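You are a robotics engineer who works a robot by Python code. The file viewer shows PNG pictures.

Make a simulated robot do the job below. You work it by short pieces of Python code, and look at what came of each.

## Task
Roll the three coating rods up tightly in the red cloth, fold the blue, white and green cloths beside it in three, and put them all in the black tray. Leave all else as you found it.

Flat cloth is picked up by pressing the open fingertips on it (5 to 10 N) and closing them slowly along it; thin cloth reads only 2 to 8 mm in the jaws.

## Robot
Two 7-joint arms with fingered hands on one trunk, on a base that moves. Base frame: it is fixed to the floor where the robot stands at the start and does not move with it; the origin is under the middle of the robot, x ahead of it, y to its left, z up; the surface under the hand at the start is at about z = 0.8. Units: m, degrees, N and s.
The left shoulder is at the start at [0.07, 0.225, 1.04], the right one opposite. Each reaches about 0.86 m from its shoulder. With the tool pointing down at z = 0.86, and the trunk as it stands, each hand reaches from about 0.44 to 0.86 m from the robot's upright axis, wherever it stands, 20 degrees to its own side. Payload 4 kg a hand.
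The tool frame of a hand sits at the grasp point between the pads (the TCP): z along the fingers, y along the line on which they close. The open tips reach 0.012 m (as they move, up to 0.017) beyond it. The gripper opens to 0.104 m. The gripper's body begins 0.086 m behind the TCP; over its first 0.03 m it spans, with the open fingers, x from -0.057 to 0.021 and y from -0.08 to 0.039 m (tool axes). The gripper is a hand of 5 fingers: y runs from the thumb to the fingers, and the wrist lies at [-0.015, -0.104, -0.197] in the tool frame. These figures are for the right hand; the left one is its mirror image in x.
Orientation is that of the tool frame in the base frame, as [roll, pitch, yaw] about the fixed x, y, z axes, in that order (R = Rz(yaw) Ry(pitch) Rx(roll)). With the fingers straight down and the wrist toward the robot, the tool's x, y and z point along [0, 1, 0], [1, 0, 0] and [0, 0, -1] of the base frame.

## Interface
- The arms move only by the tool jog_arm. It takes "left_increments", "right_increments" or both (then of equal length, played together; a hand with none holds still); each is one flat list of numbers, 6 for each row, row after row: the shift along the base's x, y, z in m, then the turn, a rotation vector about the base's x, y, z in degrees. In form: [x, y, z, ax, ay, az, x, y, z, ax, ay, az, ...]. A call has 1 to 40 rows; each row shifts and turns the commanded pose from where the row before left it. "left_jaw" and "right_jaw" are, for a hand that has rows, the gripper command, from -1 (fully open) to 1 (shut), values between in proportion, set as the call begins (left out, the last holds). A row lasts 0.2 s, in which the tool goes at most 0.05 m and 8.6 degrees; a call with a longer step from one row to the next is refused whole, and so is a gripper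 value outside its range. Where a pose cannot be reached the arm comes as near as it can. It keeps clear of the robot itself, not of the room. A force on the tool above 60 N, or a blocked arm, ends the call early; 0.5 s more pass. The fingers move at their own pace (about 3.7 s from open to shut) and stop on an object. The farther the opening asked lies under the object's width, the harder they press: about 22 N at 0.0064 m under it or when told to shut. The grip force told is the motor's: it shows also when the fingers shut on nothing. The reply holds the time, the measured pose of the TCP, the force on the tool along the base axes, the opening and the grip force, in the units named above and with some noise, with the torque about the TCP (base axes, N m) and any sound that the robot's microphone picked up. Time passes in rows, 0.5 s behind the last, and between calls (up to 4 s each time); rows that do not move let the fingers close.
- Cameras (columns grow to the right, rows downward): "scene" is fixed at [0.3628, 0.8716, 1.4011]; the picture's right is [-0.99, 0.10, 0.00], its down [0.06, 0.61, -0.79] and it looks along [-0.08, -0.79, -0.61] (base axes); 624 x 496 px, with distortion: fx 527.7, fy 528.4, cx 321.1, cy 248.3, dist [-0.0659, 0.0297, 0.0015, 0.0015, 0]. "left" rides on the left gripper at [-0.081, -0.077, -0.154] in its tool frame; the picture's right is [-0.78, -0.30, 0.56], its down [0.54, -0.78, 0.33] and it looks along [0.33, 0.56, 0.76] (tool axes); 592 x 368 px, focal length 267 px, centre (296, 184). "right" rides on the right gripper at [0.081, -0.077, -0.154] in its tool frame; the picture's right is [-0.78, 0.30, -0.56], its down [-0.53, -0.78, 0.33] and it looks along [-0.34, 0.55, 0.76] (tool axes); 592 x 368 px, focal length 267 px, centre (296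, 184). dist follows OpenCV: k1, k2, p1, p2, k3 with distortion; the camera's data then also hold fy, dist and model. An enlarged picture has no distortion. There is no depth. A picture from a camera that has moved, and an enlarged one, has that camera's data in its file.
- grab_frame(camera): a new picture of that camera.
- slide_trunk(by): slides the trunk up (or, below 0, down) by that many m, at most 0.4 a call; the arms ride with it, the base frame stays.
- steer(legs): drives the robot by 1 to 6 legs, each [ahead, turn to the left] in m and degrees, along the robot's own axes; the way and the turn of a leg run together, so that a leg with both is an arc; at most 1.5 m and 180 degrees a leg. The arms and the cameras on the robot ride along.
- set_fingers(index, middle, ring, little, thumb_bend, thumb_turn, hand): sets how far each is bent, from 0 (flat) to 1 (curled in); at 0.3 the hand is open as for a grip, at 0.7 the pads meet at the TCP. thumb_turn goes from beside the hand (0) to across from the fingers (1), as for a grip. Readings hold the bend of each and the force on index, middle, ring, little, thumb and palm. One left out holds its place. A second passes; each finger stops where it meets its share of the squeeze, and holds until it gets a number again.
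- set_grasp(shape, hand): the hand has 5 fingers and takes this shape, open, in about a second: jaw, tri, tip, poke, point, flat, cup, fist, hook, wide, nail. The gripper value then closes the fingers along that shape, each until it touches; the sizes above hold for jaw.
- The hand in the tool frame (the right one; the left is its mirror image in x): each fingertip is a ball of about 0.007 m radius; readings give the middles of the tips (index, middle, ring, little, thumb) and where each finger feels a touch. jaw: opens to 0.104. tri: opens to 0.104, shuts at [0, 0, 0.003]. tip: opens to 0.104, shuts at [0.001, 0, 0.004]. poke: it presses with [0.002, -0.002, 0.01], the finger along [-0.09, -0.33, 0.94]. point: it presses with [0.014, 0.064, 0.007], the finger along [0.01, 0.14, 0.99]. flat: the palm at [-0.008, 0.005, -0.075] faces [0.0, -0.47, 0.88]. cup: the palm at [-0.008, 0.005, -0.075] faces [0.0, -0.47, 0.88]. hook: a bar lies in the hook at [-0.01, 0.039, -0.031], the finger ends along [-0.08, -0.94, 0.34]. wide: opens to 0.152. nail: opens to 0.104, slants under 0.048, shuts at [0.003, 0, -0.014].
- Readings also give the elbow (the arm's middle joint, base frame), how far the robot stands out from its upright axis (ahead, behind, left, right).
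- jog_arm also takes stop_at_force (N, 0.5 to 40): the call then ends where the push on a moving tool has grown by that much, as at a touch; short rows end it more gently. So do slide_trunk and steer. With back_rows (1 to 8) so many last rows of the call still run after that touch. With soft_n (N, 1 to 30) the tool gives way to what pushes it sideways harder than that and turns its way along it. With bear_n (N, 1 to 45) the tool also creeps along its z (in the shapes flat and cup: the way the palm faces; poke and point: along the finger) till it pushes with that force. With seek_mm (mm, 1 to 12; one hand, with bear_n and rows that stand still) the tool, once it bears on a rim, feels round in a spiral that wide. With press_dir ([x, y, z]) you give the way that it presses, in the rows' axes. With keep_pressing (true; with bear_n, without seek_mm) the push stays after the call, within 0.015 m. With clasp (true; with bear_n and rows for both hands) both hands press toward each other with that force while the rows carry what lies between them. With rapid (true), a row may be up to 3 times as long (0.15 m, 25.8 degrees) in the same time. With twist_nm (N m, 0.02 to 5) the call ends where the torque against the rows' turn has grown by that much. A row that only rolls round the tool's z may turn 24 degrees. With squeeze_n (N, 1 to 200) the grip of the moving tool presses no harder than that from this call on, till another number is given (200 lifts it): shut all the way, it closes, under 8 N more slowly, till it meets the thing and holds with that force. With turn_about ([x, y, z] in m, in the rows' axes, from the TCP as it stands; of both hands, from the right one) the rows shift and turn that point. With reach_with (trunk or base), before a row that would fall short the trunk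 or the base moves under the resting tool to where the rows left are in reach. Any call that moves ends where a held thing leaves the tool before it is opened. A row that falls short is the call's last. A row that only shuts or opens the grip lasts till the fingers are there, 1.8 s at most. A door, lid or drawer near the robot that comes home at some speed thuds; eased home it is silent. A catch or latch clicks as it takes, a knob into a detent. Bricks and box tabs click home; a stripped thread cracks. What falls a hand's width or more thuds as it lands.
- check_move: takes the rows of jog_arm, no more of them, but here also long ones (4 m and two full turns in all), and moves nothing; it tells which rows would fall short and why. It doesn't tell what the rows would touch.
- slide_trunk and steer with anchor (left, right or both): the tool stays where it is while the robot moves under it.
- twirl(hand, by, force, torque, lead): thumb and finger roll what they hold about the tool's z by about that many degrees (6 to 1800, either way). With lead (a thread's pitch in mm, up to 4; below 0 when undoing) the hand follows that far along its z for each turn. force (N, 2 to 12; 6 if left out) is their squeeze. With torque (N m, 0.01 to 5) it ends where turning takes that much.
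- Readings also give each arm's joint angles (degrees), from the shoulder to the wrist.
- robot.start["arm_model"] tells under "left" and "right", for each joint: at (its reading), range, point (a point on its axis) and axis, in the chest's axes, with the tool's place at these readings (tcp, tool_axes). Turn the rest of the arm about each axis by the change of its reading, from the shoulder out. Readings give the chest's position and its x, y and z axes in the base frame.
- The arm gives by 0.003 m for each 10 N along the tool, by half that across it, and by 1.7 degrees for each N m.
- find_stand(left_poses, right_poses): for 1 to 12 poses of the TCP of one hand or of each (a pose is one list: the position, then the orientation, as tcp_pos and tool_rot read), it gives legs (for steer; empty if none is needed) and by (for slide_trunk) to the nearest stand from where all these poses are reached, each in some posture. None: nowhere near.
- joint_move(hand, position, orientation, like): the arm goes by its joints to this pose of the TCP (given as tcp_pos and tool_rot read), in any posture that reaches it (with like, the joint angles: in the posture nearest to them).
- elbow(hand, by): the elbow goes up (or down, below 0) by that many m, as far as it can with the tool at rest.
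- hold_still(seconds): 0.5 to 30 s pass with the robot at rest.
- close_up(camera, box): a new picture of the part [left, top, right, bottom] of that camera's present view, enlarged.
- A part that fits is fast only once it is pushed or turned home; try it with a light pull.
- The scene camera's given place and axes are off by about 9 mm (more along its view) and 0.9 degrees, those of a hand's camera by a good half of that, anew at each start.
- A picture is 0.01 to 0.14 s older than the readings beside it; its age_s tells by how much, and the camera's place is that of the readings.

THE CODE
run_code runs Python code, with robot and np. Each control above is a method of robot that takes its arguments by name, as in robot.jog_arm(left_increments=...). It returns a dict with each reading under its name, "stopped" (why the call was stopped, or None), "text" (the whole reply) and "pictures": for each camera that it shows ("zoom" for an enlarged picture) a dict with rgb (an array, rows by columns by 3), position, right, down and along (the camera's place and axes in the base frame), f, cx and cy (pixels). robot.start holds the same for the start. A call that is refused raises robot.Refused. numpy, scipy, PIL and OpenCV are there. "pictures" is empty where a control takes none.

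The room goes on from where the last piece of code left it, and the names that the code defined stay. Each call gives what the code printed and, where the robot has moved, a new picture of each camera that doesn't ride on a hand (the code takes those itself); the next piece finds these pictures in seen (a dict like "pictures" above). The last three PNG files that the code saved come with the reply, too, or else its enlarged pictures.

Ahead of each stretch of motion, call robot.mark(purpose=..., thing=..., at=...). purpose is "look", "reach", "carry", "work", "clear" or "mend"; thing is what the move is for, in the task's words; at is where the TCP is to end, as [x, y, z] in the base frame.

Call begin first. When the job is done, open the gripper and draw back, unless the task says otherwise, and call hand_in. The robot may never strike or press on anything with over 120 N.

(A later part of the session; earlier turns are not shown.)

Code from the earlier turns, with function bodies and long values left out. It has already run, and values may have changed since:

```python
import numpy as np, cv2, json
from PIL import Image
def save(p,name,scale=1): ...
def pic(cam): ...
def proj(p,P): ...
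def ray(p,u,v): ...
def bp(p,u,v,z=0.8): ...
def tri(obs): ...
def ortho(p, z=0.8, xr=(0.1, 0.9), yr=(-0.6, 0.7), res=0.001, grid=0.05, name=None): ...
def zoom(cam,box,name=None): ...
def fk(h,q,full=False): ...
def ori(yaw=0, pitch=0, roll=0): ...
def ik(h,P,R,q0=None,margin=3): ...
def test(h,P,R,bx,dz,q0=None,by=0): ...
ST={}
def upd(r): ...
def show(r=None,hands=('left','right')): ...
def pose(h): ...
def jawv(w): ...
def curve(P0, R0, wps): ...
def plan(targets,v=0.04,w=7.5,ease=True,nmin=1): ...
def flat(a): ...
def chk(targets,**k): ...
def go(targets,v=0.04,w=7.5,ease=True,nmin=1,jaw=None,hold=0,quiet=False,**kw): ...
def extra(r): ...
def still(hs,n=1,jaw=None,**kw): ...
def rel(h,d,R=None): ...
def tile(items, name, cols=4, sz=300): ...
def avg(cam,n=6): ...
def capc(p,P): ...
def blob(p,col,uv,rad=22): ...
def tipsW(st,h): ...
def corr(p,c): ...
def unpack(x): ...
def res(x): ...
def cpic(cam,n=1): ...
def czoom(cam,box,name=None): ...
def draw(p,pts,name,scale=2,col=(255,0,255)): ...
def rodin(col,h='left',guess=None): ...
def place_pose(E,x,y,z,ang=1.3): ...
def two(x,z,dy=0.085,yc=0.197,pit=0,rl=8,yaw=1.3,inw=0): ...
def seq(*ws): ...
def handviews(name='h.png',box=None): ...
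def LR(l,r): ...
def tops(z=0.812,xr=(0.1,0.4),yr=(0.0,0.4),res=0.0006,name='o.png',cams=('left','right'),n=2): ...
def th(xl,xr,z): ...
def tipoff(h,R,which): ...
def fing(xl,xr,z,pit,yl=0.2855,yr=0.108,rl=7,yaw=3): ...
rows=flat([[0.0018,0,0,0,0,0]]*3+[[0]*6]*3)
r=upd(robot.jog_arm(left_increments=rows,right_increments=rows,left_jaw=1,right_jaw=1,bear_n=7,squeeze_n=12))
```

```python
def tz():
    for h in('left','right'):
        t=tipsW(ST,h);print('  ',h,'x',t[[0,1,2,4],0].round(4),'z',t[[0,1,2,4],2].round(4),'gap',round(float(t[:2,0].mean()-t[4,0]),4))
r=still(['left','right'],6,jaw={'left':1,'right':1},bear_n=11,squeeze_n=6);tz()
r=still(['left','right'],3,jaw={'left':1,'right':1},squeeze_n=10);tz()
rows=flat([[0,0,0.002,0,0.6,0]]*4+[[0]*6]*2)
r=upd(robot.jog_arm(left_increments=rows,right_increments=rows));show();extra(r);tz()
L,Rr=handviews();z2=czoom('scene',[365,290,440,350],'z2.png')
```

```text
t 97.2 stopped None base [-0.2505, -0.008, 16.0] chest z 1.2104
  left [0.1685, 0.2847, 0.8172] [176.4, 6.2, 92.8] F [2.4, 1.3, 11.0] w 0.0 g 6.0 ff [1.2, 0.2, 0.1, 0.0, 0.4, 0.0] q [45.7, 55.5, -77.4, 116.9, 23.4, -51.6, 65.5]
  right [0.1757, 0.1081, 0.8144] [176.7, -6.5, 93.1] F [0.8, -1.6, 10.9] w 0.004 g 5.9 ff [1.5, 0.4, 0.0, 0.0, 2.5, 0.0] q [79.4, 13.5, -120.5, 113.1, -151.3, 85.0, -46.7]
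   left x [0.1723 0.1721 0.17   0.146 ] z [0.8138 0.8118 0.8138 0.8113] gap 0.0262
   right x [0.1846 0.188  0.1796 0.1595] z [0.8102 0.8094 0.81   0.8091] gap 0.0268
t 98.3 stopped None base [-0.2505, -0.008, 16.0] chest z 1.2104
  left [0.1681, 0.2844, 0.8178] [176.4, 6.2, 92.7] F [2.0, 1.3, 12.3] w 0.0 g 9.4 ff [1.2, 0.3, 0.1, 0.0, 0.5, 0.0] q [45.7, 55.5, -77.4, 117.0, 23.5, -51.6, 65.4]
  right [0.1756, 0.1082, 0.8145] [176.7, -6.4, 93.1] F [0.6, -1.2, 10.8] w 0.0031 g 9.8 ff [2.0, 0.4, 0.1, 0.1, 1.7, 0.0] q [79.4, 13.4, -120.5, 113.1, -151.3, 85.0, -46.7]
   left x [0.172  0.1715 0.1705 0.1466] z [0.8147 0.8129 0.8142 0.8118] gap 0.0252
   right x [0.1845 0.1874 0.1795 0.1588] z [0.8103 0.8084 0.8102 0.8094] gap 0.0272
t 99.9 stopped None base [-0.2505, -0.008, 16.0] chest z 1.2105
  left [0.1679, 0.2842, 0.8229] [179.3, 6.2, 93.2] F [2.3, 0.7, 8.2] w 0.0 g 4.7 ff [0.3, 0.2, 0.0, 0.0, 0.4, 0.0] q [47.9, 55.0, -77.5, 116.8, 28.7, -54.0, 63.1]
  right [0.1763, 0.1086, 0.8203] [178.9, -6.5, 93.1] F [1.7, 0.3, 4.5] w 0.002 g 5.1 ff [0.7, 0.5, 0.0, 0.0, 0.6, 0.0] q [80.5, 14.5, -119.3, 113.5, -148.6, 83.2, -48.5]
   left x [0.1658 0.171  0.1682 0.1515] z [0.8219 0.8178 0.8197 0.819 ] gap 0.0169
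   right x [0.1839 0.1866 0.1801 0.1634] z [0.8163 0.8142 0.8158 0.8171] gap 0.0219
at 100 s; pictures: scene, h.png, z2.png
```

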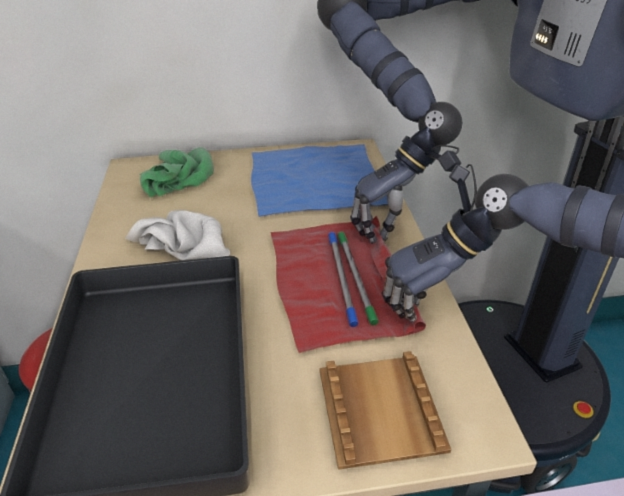

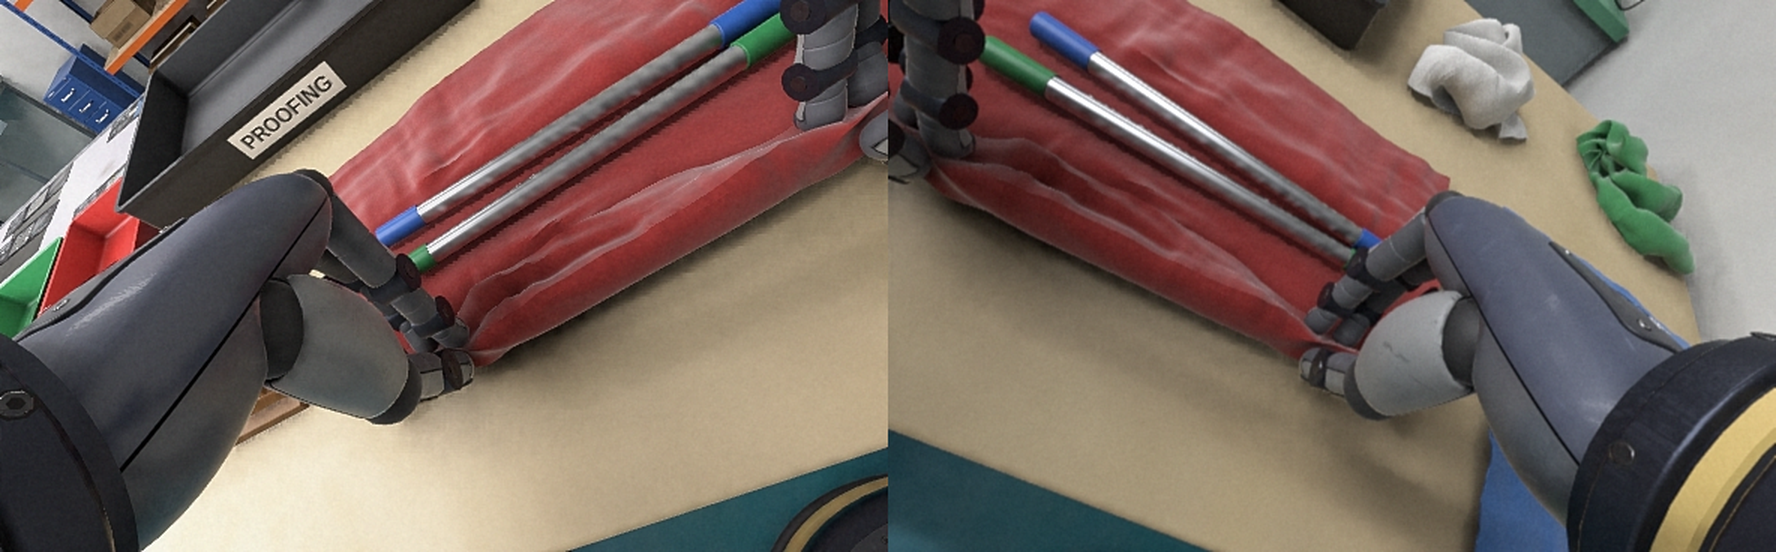

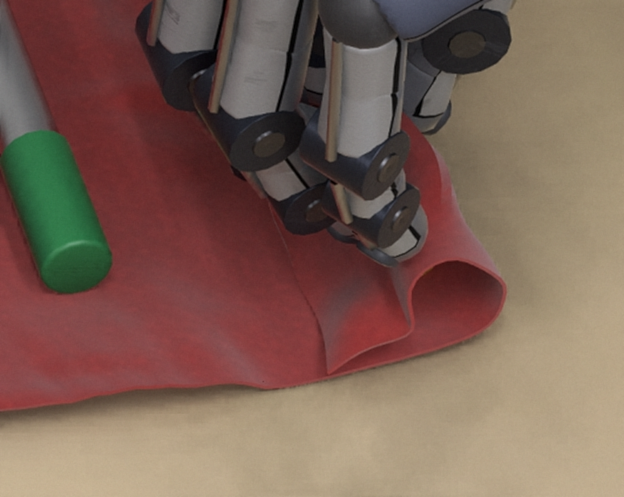

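```python
robot.mark(purpose='mend',thing='yellow rod in the red cloth',at=[0.16,0.28,0.835])
r=go(seq(LR(rel('left',[-0.002,0,0.004]),rel('right',[-0.001,0,0.004]))),v=0.002,ease=False,hold=1,jaw={'left':jawv(0.024),'right':jawv(0.024)})
r=go(seq(LR(([0.162,0.285,0.84],ori(4.5,0,-6)),([0.175,0.108,0.84],ori(4.5,0,6)))),v=0.01,ease=False)
for h in('left','right'): r=upd(robot.set_grasp(shape='nail',hand=h))
print(r['text'][:200])
r=still(['left','right'],1,jaw={'left':jawv(0.028),'right':jawv(0.028)})
if ST['left_gripper_width']>0.032: r=still(['left','right'],4)
print(ST['left_fingertips'],ST['right_fingertips'],ST['left_bend'])
L,Rr=tops(0.81,xr=(0.12,0.30),yr=(0.03,0.36),res=0.0004)
L,Rr=handviews();z=czoom('scene',[330,195,450,355],'z.png')
```

```text
t 101.0 stopped None base [-0.2505, -0.008, 16.0] chest z 1.2103
  left [0.1642, 0.2849, 0.8225] [179.6, 6.1, 93.3] F [0.0, 1.1, 0.5] w 0.0259 g 0.0 ff [0.1, 0.0, 0.1, 0.0, 0.0, 0.0] q [47.8, 55.4, -77.5, 117.4, 28.8, -54.4, 63.2]
  right [0.1752, 0.108, 0.8215] [179.1, -6.4, 93.1] F [0.5, 0.0, -1.5] w 0.0243 g 0.1 ff [0.0, 0.0, 0.1, 0.0, 0.0, 0.0] q [80.7, 14.6, -119.2, 114.0, -148.3, 83.4, -48.5]
t 101.8 stopped None base [-0.2505, -0.008, 16.0] chest z 1.2104
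  left [0.1627, 0.2854, 0.8404] [179.7, 6.1, 94.3] F [-0.2, 0.5, 0.2] w 0.0256 g 0.1 ff [0.0, 0.0, 0.0, 0.0, 0.0, 0.0] q [48.9, 56.2, -76.4, 119.8, 30.4, -57.2, 63.8]
  right [0.175, 0.108, 0.8404] [-179.8, -6.0, 94.4] F [0.6, -0.1, -1.3] w 0.0245 g 0.1 ff [0.0, 0.0, 0.0, 0.0, 0.1, 0.0] q [83.1, 15.7, -117.6, 115.9, -145.2, 82.9, -50.9]
t: 103.6
left_tcp_pos: [0.1628, 0.2852, 0.84]
left_tool_rot: [179.7, 6.1, 94.3]
left_ft_force: [-0.2, 0.5, 0.1]
left_wrist_torque: [-0.03, 0.14, -0.07]
left_gripper_width: 0.0958
left_grasp_force: 0.0
t 106.0 stopped None base [-0.2505, -0.008, 16.0] chest z 1.2104
  left [0.1628, 0.2853, 0.8399] [179.7, 6.1, 94.3] F [-0.1, 0.5, 0.2] w 0.0272 g 0.1 ff [0.1, 0.0, 0.1, 0.1, 0.0, 0.0] q [48.9, 56.2, -76.4, 119.8, 30.4, -57.1, 63.8]
  right [0.175, 0.1081, 0.8399] [-179.8, -6.0, 94.3] F [0.5, -0.2, -1.4] w 0.0266 g 0.0 ff [0.1, 0.0, 0.0, 0.1, 0.1, 0.0] q [83.1, 15.7, -117.7, 115.8, -145.2, 82.9, -50.9]
[[-0.002, 0.0215, -0.0143], [0.0086, -0.0042, -0.0474], [0.0253, -0.0082, -0.0555], [0.0366, -0.0075, -0.0623], [-0.0022, -0.0219, -0.0145]] [[0.0027, 0.0198, -0.0137], [-0.0092, -0.0042, -0.048], [-0.0254, -0.0076, -0.0546], [-0.0361, -0.0084, -0.0622], [0.003, -0.0213, -0.0143]] [0.71, 0.93, 0.95, 0.96, 0.5, 1.0]
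at 106 s; pictures: scene, o.png, h.png, z.png
```

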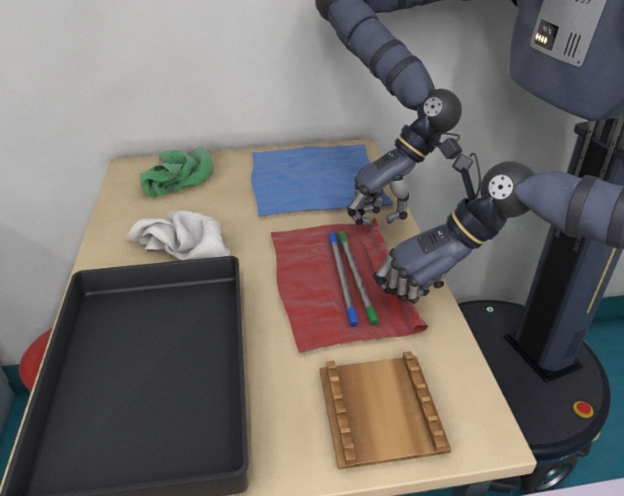

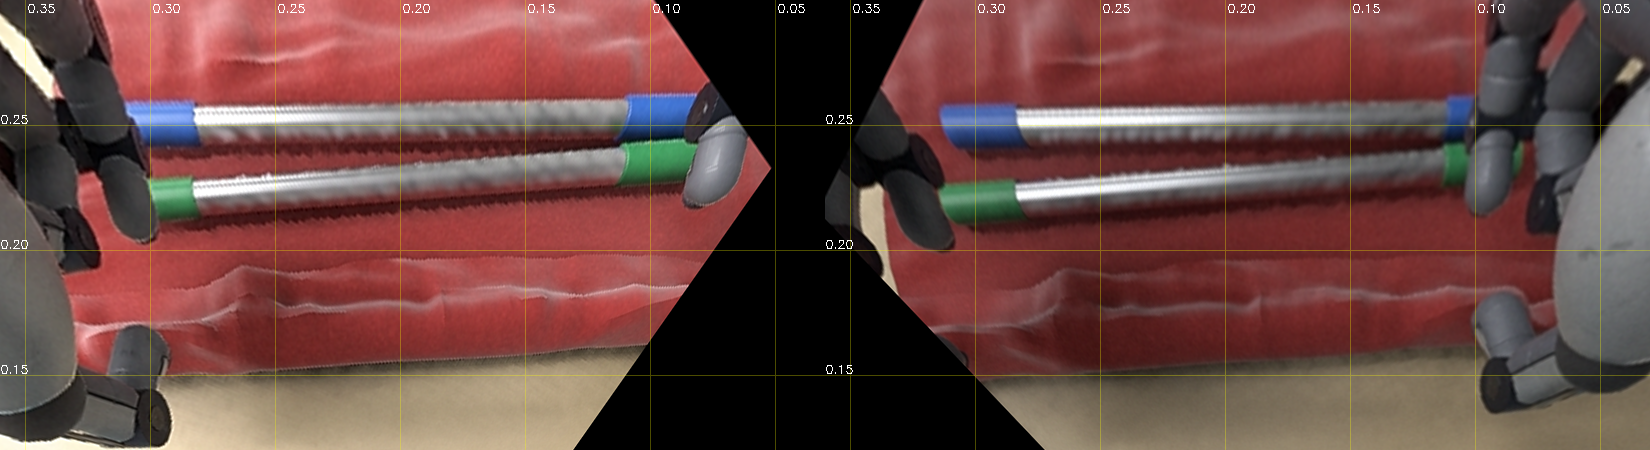

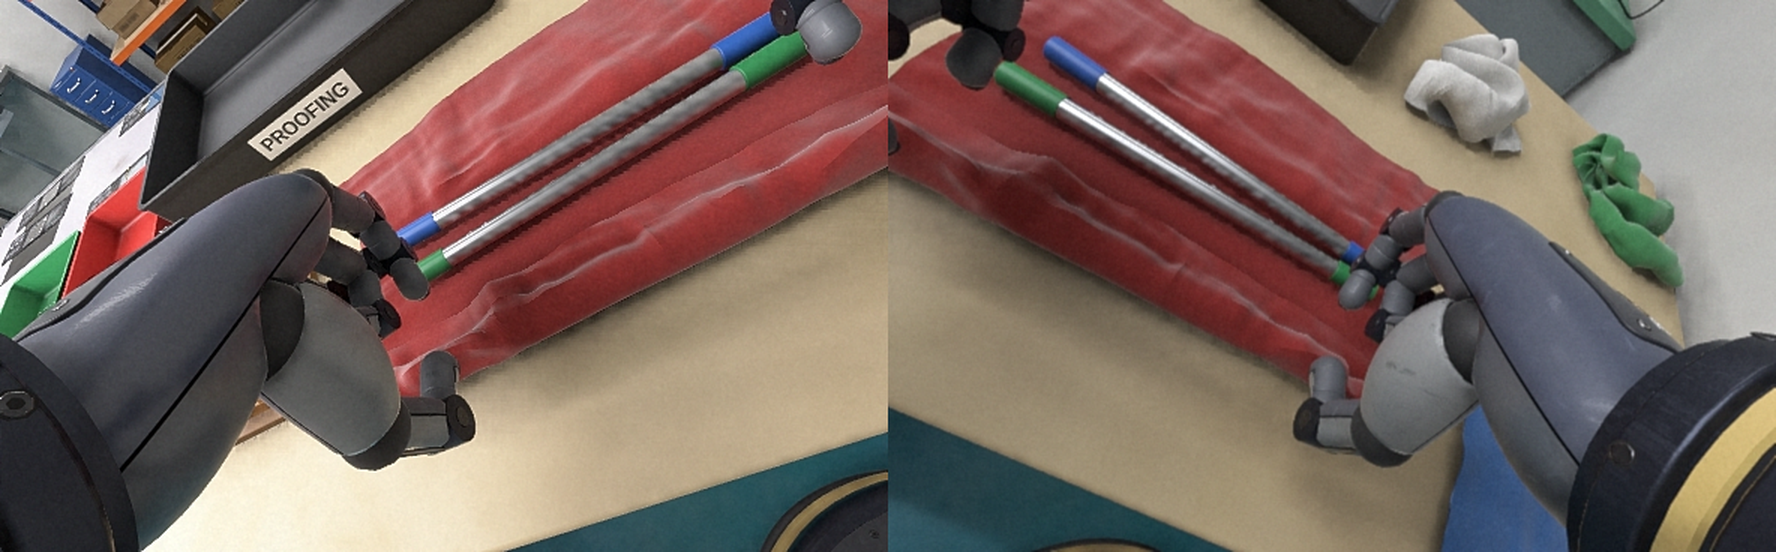

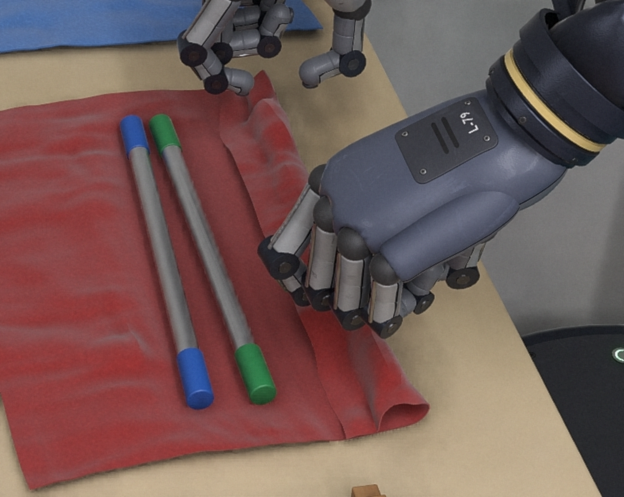

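```python
def nailp(xl,xr,z,pit=0,yl=0.283,yr=0.108,rl=6,yaw=4.0):
    o={}
    for h,x,y,s in(('left',xl,yl,-1),('right',xr,yr,1)):
        R=ori(yaw,pit,s*rl);d=R@np.array([s*0.0025,0,-0.0143]);o[h]=(np.array([x,y,z])-d,R)
    return o
def tn():
    for h in('left','right'):
        t=tipsW(ST,h);print('  ',h,'idx',t[0].round(4),'th',t[4].round(4),'gap',round(float(np.linalg.norm(t[0]-t[4])),4))
robot.mark(purpose='reach',thing='yellow rod in the red cloth',at=[0.158,0.283,0.797])
r=go(seq(nailp(0.157,0.1695,0.822),nailp(0.157,0.1695,0.8135)),v=[0.014,0.004]);tn()
r=still(['left','right'],6,bear_n=3.5);tn()
L,Rr=handviews();z=czoom('scene',[330,195,450,355],'z.png')
```

```text
t 107.6 stopped None base [-0.2505, -0.008, 16.0] chest z 1.2104
  left [0.1564, 0.2839, 0.7993] [-179.8, 6.0, 94.3] F [-0.6, 0.1, 2.4] w 0.0288 g 0.0 ff [0.0, 0.1, 0.1, 0.0, 0.0, 0.0] q [44.3, 54.6, -77.5, 116.0, 25.1, -53.7, 65.0]
  right [0.1697, 0.1073, 0.7985] [-179.8, -6.0, 94.3] F [1.0, -0.9, 2.5] w 0.027 g 0.1 ff [0.0, 0.0, 0.0, 0.0, 0.1, 0.1] q [78.4, 14.1, -120.8, 111.8, -150.2, 81.1, -48.8]
   left idx [0.1783 0.2846 0.8136] th [0.1346 0.2822 0.8154] gap 0.0437
   right idx [0.1909 0.109  0.8123] th [0.1473 0.1068 0.8129] gap 0.0436
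t 109.3 stopped None base [-0.2505, -0.008, 16.0] chest z 1.2104
  left [0.1566, 0.2835, 0.7973] [-179.8, 6.0, 94.3] F [-0.6, 0.8, 1.5] w 0.0288 g 0.1 ff [0.0, 0.0, 0.0, 0.0, 0.1, 0.1] q [44.1, 54.4, -77.5, 115.8, 24.9, -53.5, 65.1]
  right [0.17, 0.1076, 0.7969] [-179.8, -6.0, 94.3] F [0.4, -1.1, 1.9] w 0.027 g 0.0 ff [0.0, 0.0, 0.1, 0.0, 0.0, 0.0] q [78.2, 14.0, -120.9, 111.5, -150.3, 81.0, -48.8]
   left idx [0.1785 0.2842 0.8116] th [0.1348 0.2818 0.8134] gap 0.0437
   right idx [0.1912 0.1093 0.8107] th [0.1476 0.1071 0.8113] gap 0.0436
at 109 s; pictures: scene, h.png, z.png
```

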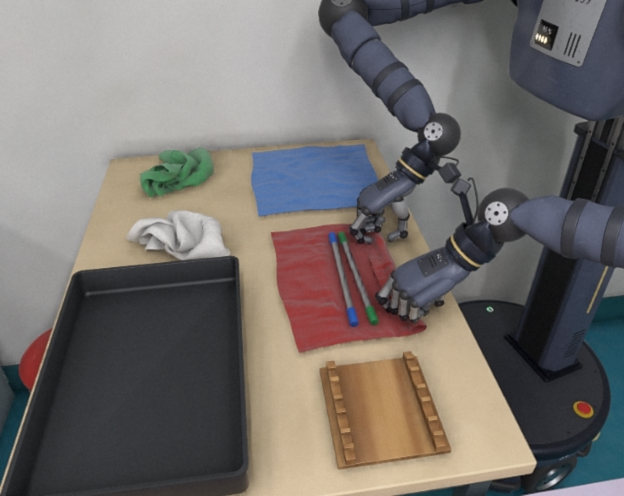

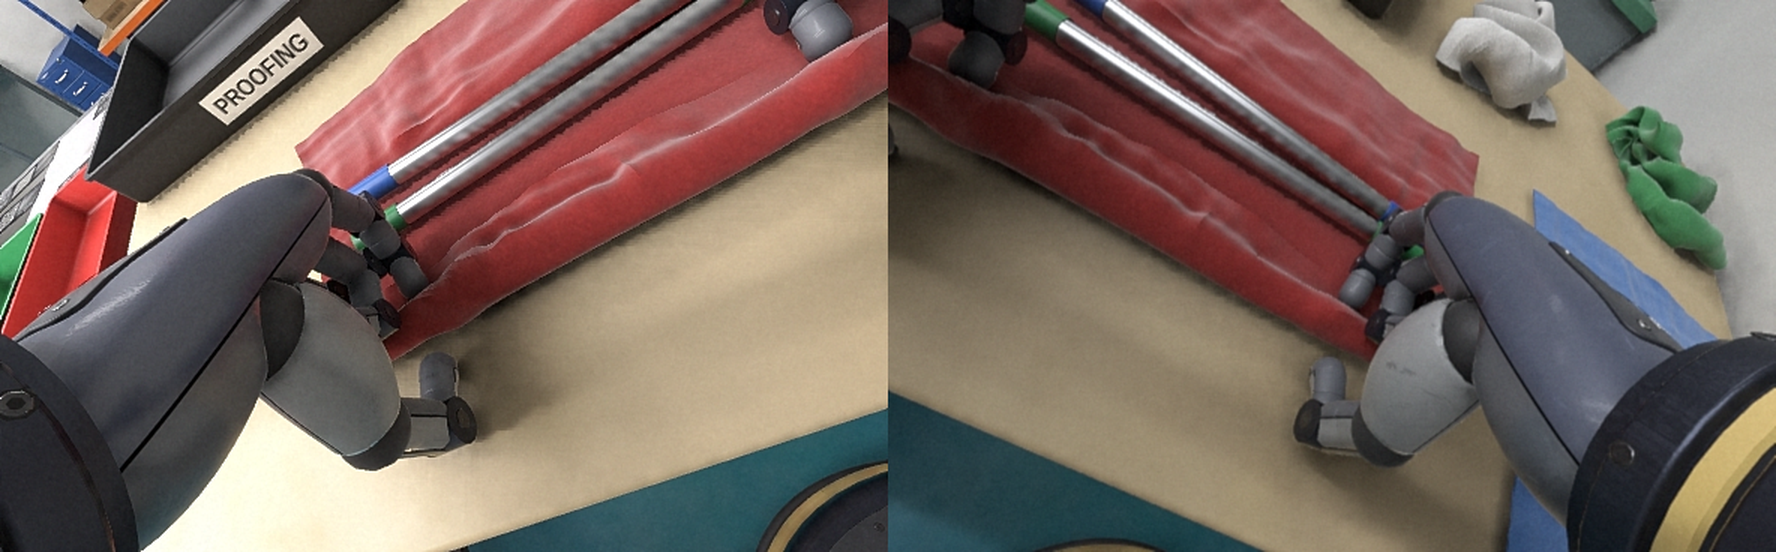

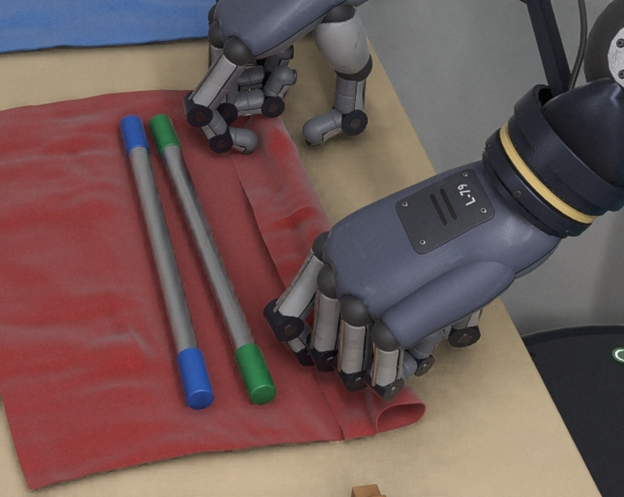

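```python
r=still(['left','right'],7,bear_n=5.5);tn()
robot.mark(purpose='work',thing='yellow rod in the red cloth',at=[0.162,0.283,0.80])
rows=flat([[0.002,0,0,0,0,0]]*3+[[0]*6]*4)
r=upd(robot.jog_arm(left_increments=rows,right_increments=rows,left_jaw=1,right_jaw=1,bear_n=5,squeeze_n=5));show();extra(r);tn()
L,Rr=handviews();z=czoom('scene',[330,195,450,355],'z.png');z2=czoom('scene',[340,205,410,260],'z2.png')
```

```text
t 111.2 stopped None base [-0.2505, -0.008, 16.0] chest z 1.2105
  left [0.157, 0.2827, 0.7946] [179.9, 6.1, 94.3] F [0.6, 0.4, 5.1] w 0.029 g 0.1 ff [0.0, 0.1, 0.0, 0.1, 0.1, 0.0] q [43.7, 54.1, -77.4, 115.3, 24.1, -53.0, 65.3]
  right [0.1698, 0.1083, 0.7936] [180.0, -6.1, 94.3] F [0.6, -1.5, 6.4] w 0.0283 g 0.1 ff [0.1, 0.0, 0.0, 0.1, 1.3, 0.1] q [77.8, 13.8, -121.1, 111.0, -150.8, 80.7, -48.6]
   left idx [0.178  0.2844 0.8087] th [0.1351 0.2811 0.8106] gap 0.043
   right idx [0.1909 0.11   0.8075] th [0.1474 0.1078 0.8079] gap 0.0436
t 113.1 stopped None base [-0.2505, -0.008, 16.0] chest z 1.2104
  left [0.1628, 0.2824, 0.7951] [-180.0, 6.0, 94.2] F [-0.5, 0.6, 4.4] w 0.0121 g 4.9 ff [0.3, 0.0, 0.1, 0.0, 0.2, 0.0] q [44.2, 53.4, -77.3, 114.4, 25.1, -53.1, 64.6]
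  right [0.1765, 0.1079, 0.7941] [179.9, -6.1, 94.2] F [-0.2, -1.6, 4.6] w 0.0119 g 5.0 ff [0.8, 0.0, 0.0, 0.0, 0.5, 0.0] q [78.1, 14.2, -121.1, 110.4, -150.7, 79.9, -49.3]
   left idx [0.1755 0.2816 0.8096] th [0.1482 0.2804 0.8105] gap 0.0273
   right idx [0.1878 0.1104 0.8084] th [0.1618 0.1076 0.8095] gap 0.0262
at 113 s; pictures: scene, h.png, z.png, z2.png
```

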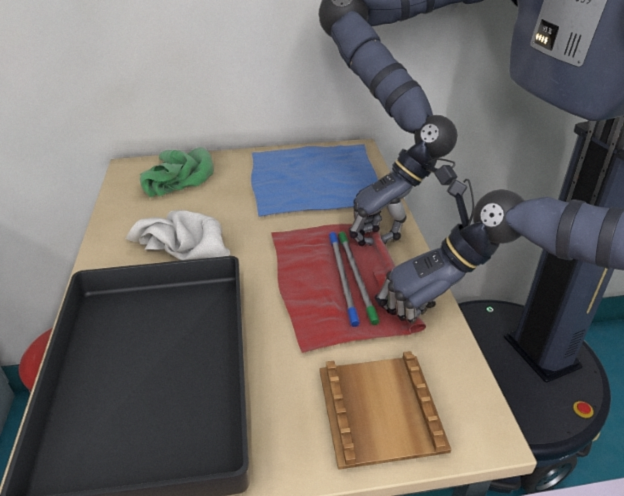

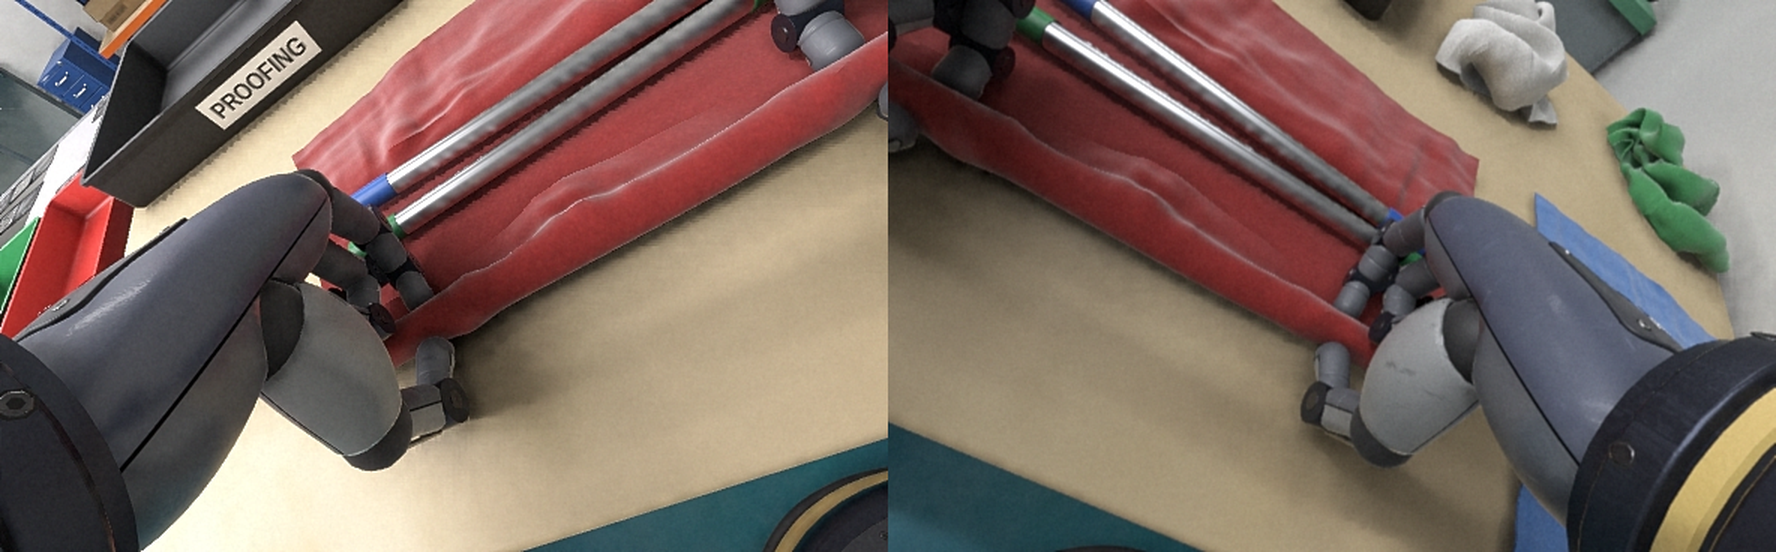

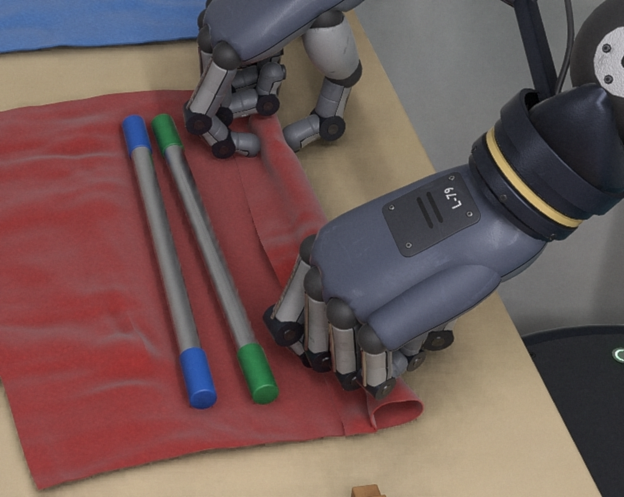

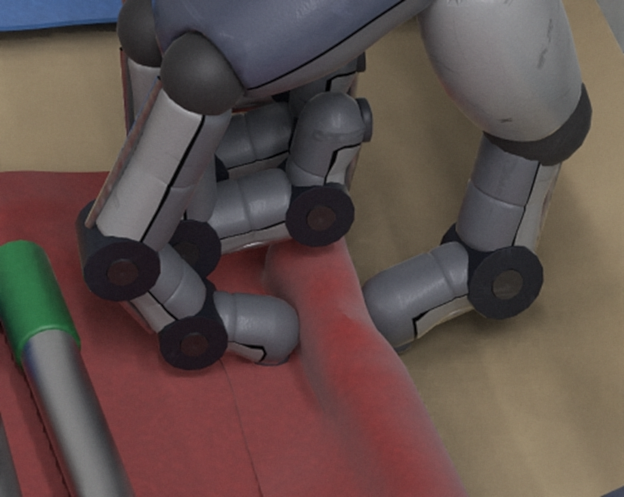

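```python
rows=flat([[0,0,0.003,0,0,0]]*3+[[0]*6]*2)
r=upd(robot.jog_arm(left_increments=rows,right_increments=rows));show();extra(r);tn()
L,Rr=handviews();z=czoom('scene',[365,290,440,350],'z.png');z2=czoom('scene',[340,205,410,260],'z2.png')
```

```text
t 114.2 stopped None base [-0.2505, -0.008, 16.0] chest z 1.2104
  left [0.163, 0.2827, 0.8015] [-179.8, 6.0, 94.3] F [0.5, 0.5, 0.0] w 0.011 g 5.1 ff [0.3, 0.1, 0.0, 0.0, 0.0, 0.1] q [44.8, 53.7, -77.0, 115.3, 26.1, -54.1, 64.3]
  right [0.1762, 0.1079, 0.8011] [180.0, -6.1, 94.2] F [0.6, -1.1, -1.2] w 0.0094 g 5.0 ff [0.0, 0.0, 0.1, 0.0, 1.3, 0.0] q [78.9, 14.4, -120.6, 111.4, -149.9, 80.6, -49.4]
   left idx [0.1737 0.2823 0.816 ] th [0.1493 0.2803 0.8177] gap 0.0246
   right idx [0.1873 0.1113 0.8137] th [0.1614 0.1079 0.8159] gap 0.0262
at 114 s; pictures: scene, h.png, z.png, z2.png
```

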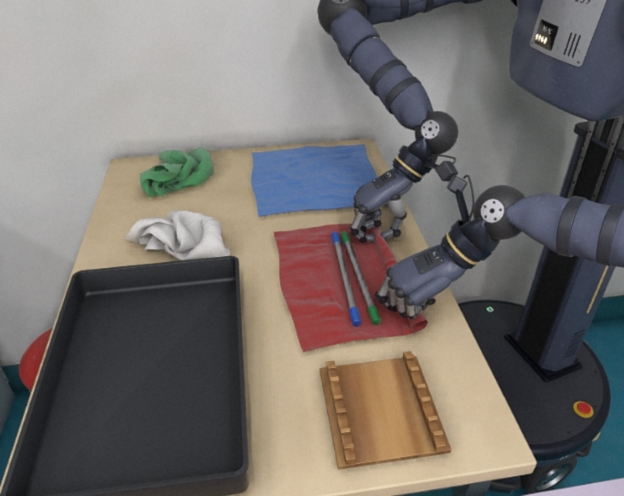

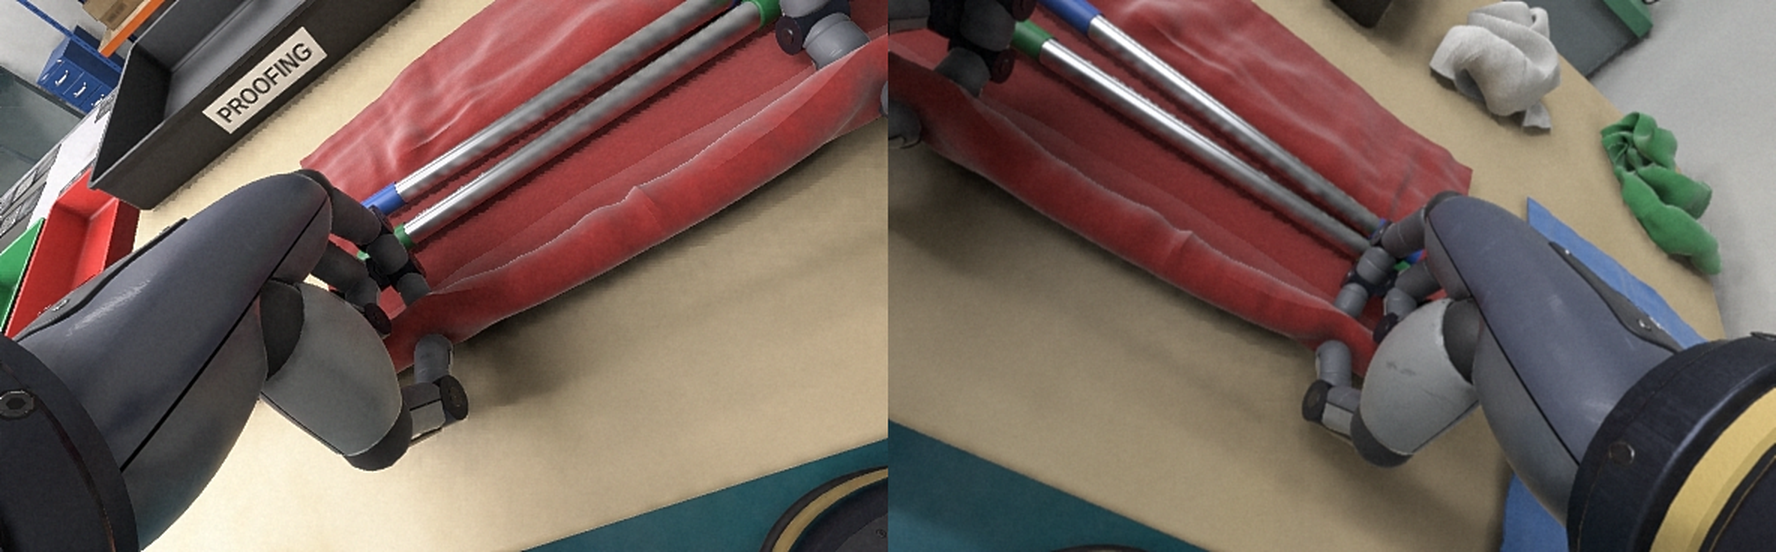

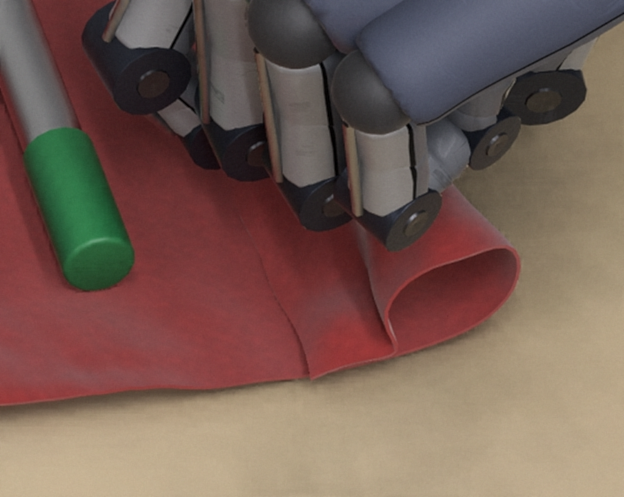

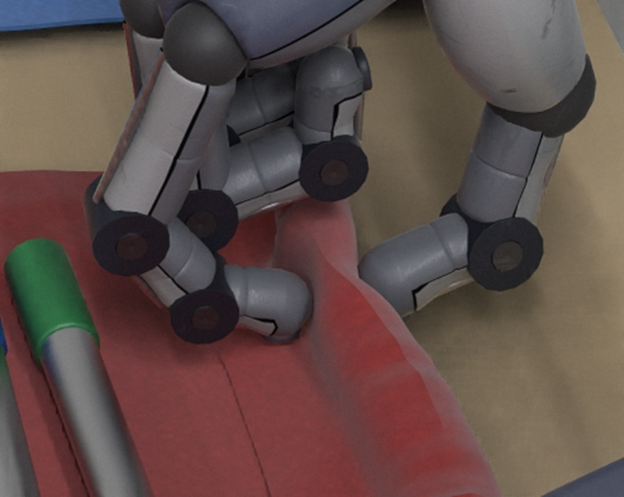

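```python
rows=flat([[0,0,0.0025,0,0,0]]*2+[[0]*6]*2)
r=upd(robot.jog_arm(left_increments=rows,right_increments=rows));show();extra(r);tn()
L,Rr=handviews();z=czoom('scene',[365,290,440,350],'z.png');z2=czoom('scene',[340,205,410,260],'z2.png')
```

```text
t 115.5 stopped None base [-0.2505, -0.008, 16.0] chest z 1.2104
  left [0.1624, 0.2831, 0.8073] [-179.9, 6.0, 94.3] F [0.5, 0.3, 2.2] w 0.0047 g 5.1 ff [0.0, 0.1, 0.0, 0.0, 0.0, 0.0] q [45.2, 54.1, -76.8, 116.0, 26.7, -54.6, 64.1]
  right [0.1756, 0.1081, 0.8066] [179.9, -6.1, 94.2] F [1.0, -1.4, -1.1] w 0.0023 g 4.8 ff [0.0, 0.0, 0.0, 0.0, 0.0, 0.1] q [79.5, 14.6, -120.2, 112.0, -149.3, 81.0, -49.5]
   left idx [0.1701 0.2815 0.8225] th [0.1533 0.2814 0.824 ] gap 0.0168
   right idx [0.1821 0.1116 0.8224] th [0.1662 0.1092 0.823 ] gap 0.0162
at 116 s; pictures: scene, h.png, z.png, z2.png
```

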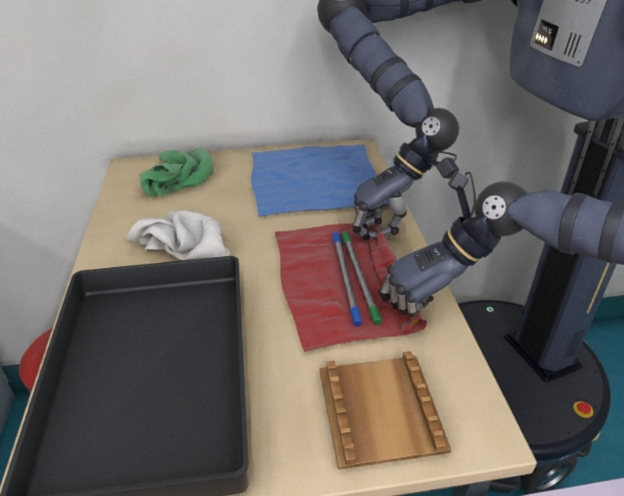

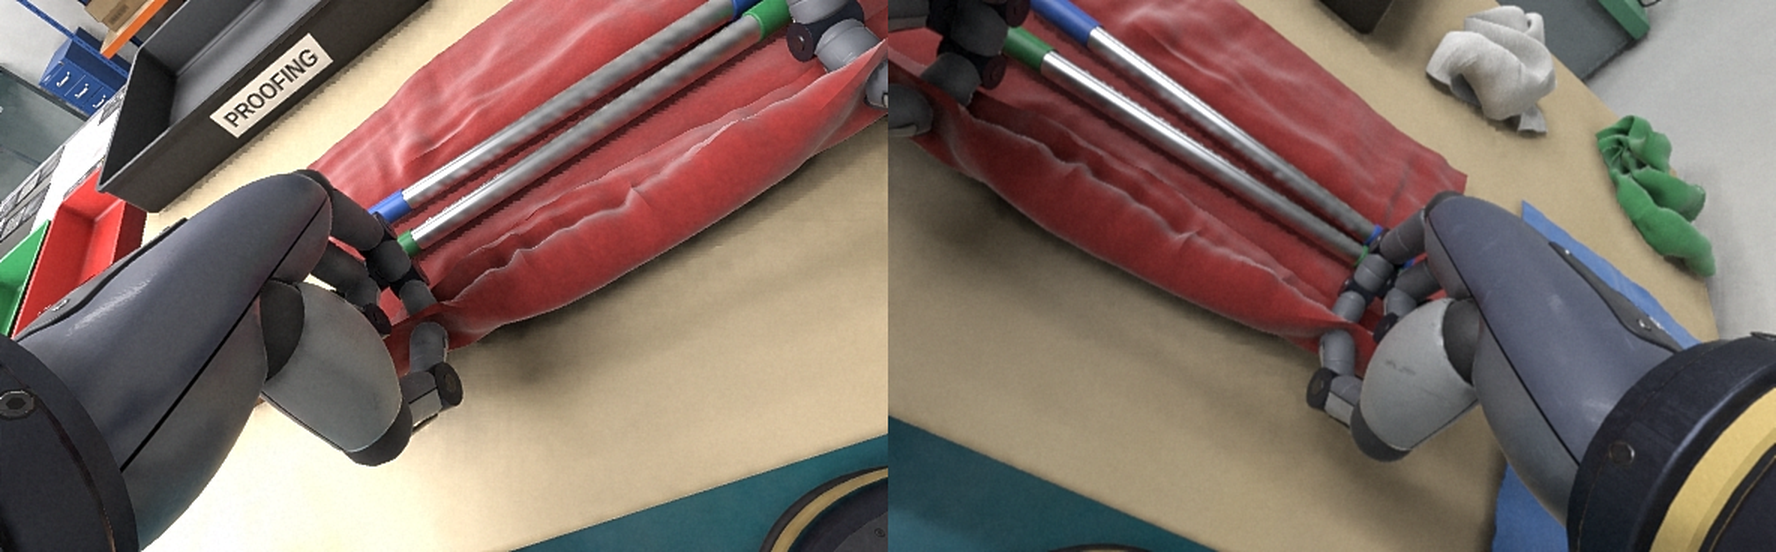

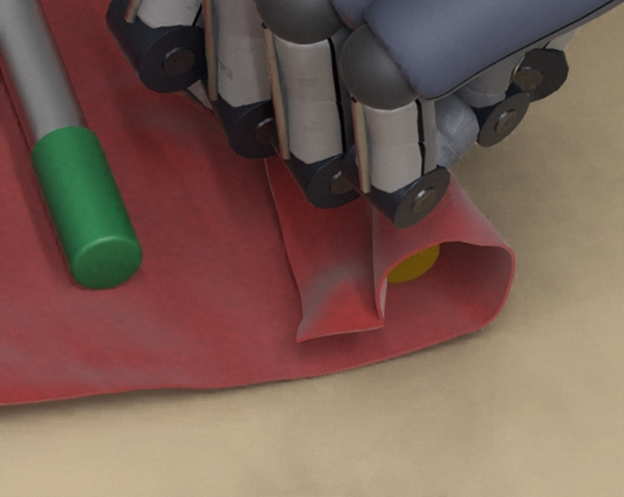

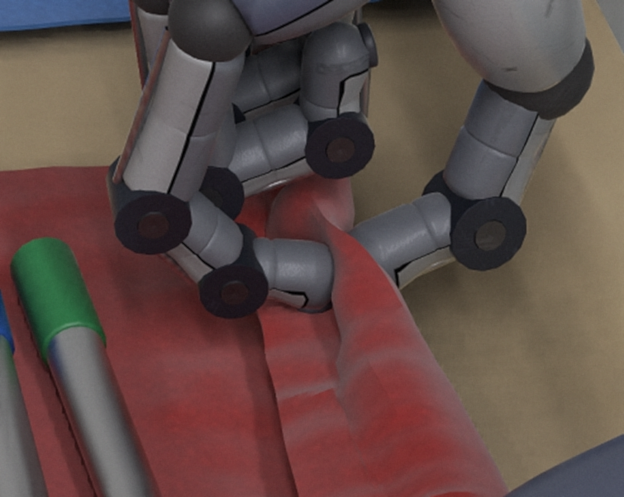

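```python
S=cpic('scene',3);ortho(S,z=0.809,xr=(0.10,0.40),yr=(0.0,0.4),res=0.0005,name='o.png')
for col,x in(('blue',0.245),('green',0.22)):
    for y in(0.297,0.095):
        c=blob(S,col,proj(S,np.array([x,y,0.809])),22);print(col,None if c is None else bp(S,*c,0.809).round(4))
```

```text
blue [0.2444 0.2959 0.809 ]
blue [0.247  0.0916 0.809 ]
green [0.2146 0.2963 0.809 ]
green [0.2297 0.0937 0.809 ]
at 116 s; pictures: o.png
```

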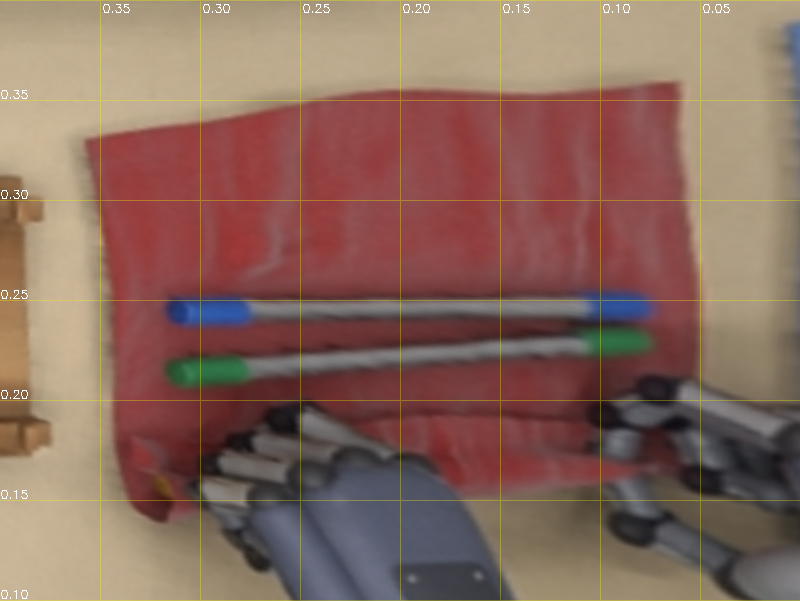

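```python
robot.mark(purpose='work',thing='flap of the red cloth',at=[0.258,0.283,0.817])
r=go(seq(nailp(0.178,0.191,0.842),nailp(0.215,0.226,0.848,yaw=3.5),nailp(0.250,0.258,0.846,yaw=2.5),nailp(0.258,0.264,0.832,yaw=2)),v=0.008,squeeze_n=9,jaw={'left':1,'right':1});tn()
L,Rr=handviews();z=czoom('scene',[290,205,410,355],'z.png');z2=czoom('scene',[320,292,400,352],'z2.png')
```

```text
t 119.4 stopped None base [-0.2505, -0.008, 16.0] chest z 1.2099
  left [0.2584, 0.2839, 0.8166] [179.8, 6.0, 91.9] F [0.0, 0.2, 1.6] w 0.0007 g 9.0 ff [0.1, 0.1, 0.0, 0.1, 0.1, 0.1] q [53.9, 43.0, -76.4, 97.9, 38.3, -51.4, 51.7]
  right [0.2647, 0.1066, 0.8169] [-179.8, -5.9, 91.7] F [0.3, -0.6, 0.6] w 0.0004 g 9.2 ff [0.1, 0.1, 0.0, 0.1, 0.0, 0.0] q [82.9, 18.3, -117.9, 101.1, -143.6, 70.6, -59.3]
   left idx [0.2645 0.2816 0.8311] th [0.2495 0.2819 0.8327] gap 0.0151
   right idx [0.2696 0.1091 0.8313] th [0.2554 0.1081 0.8333] gap 0.0143
at 120 s; pictures: scene, h.png, z.png, z2.png
```

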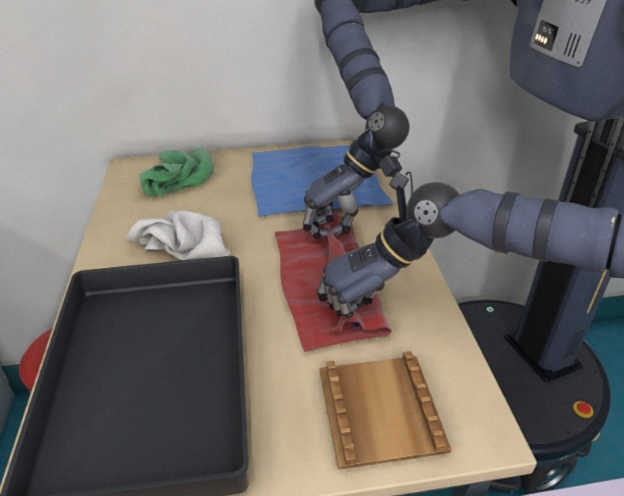

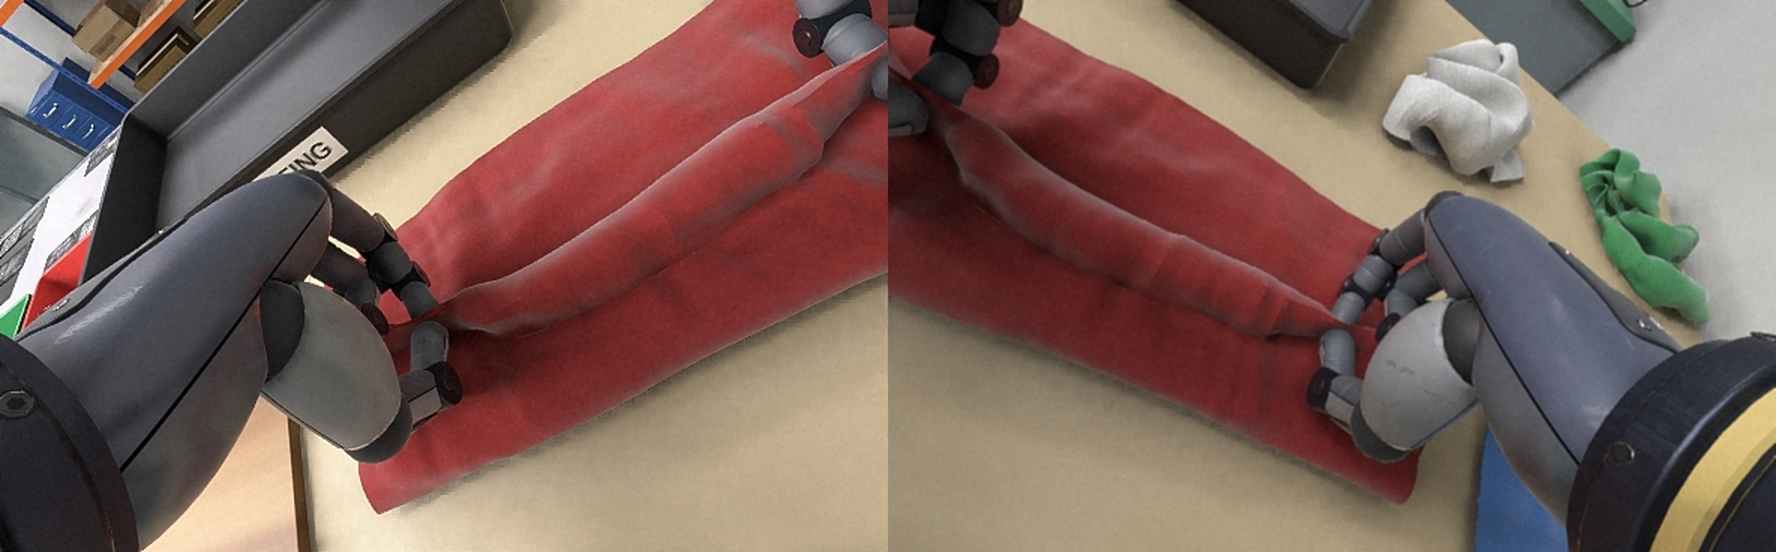

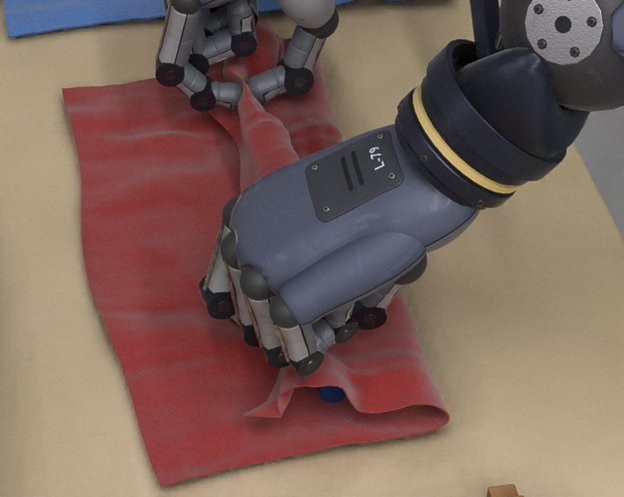

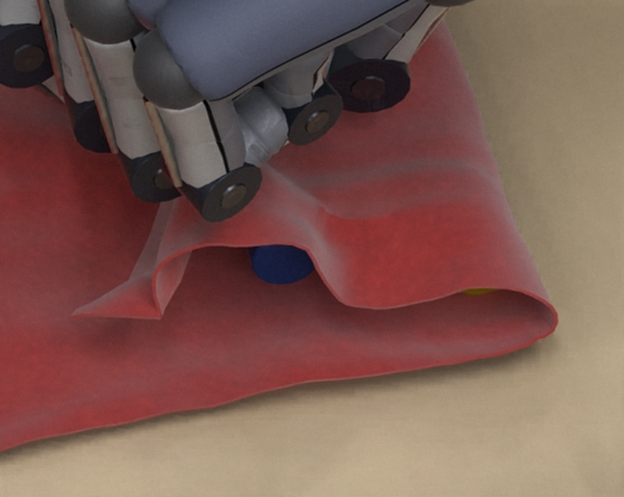

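```python
z=czoom('scene',[305,218,365,272],'z.png')
a=czoom('left',[230,90,480,260]);b=czoom('right',[112,90,362,260])
Image.fromarray(np.hstack([a['rgb'],b['rgb']])).resize((1776,552),Image.LANCZOS).save('h.png')
z2=czoom('scene',[322,305,372,345],'z2.png')
```

```text
at 120 s; pictures: z.png, h.png, z2.png
```

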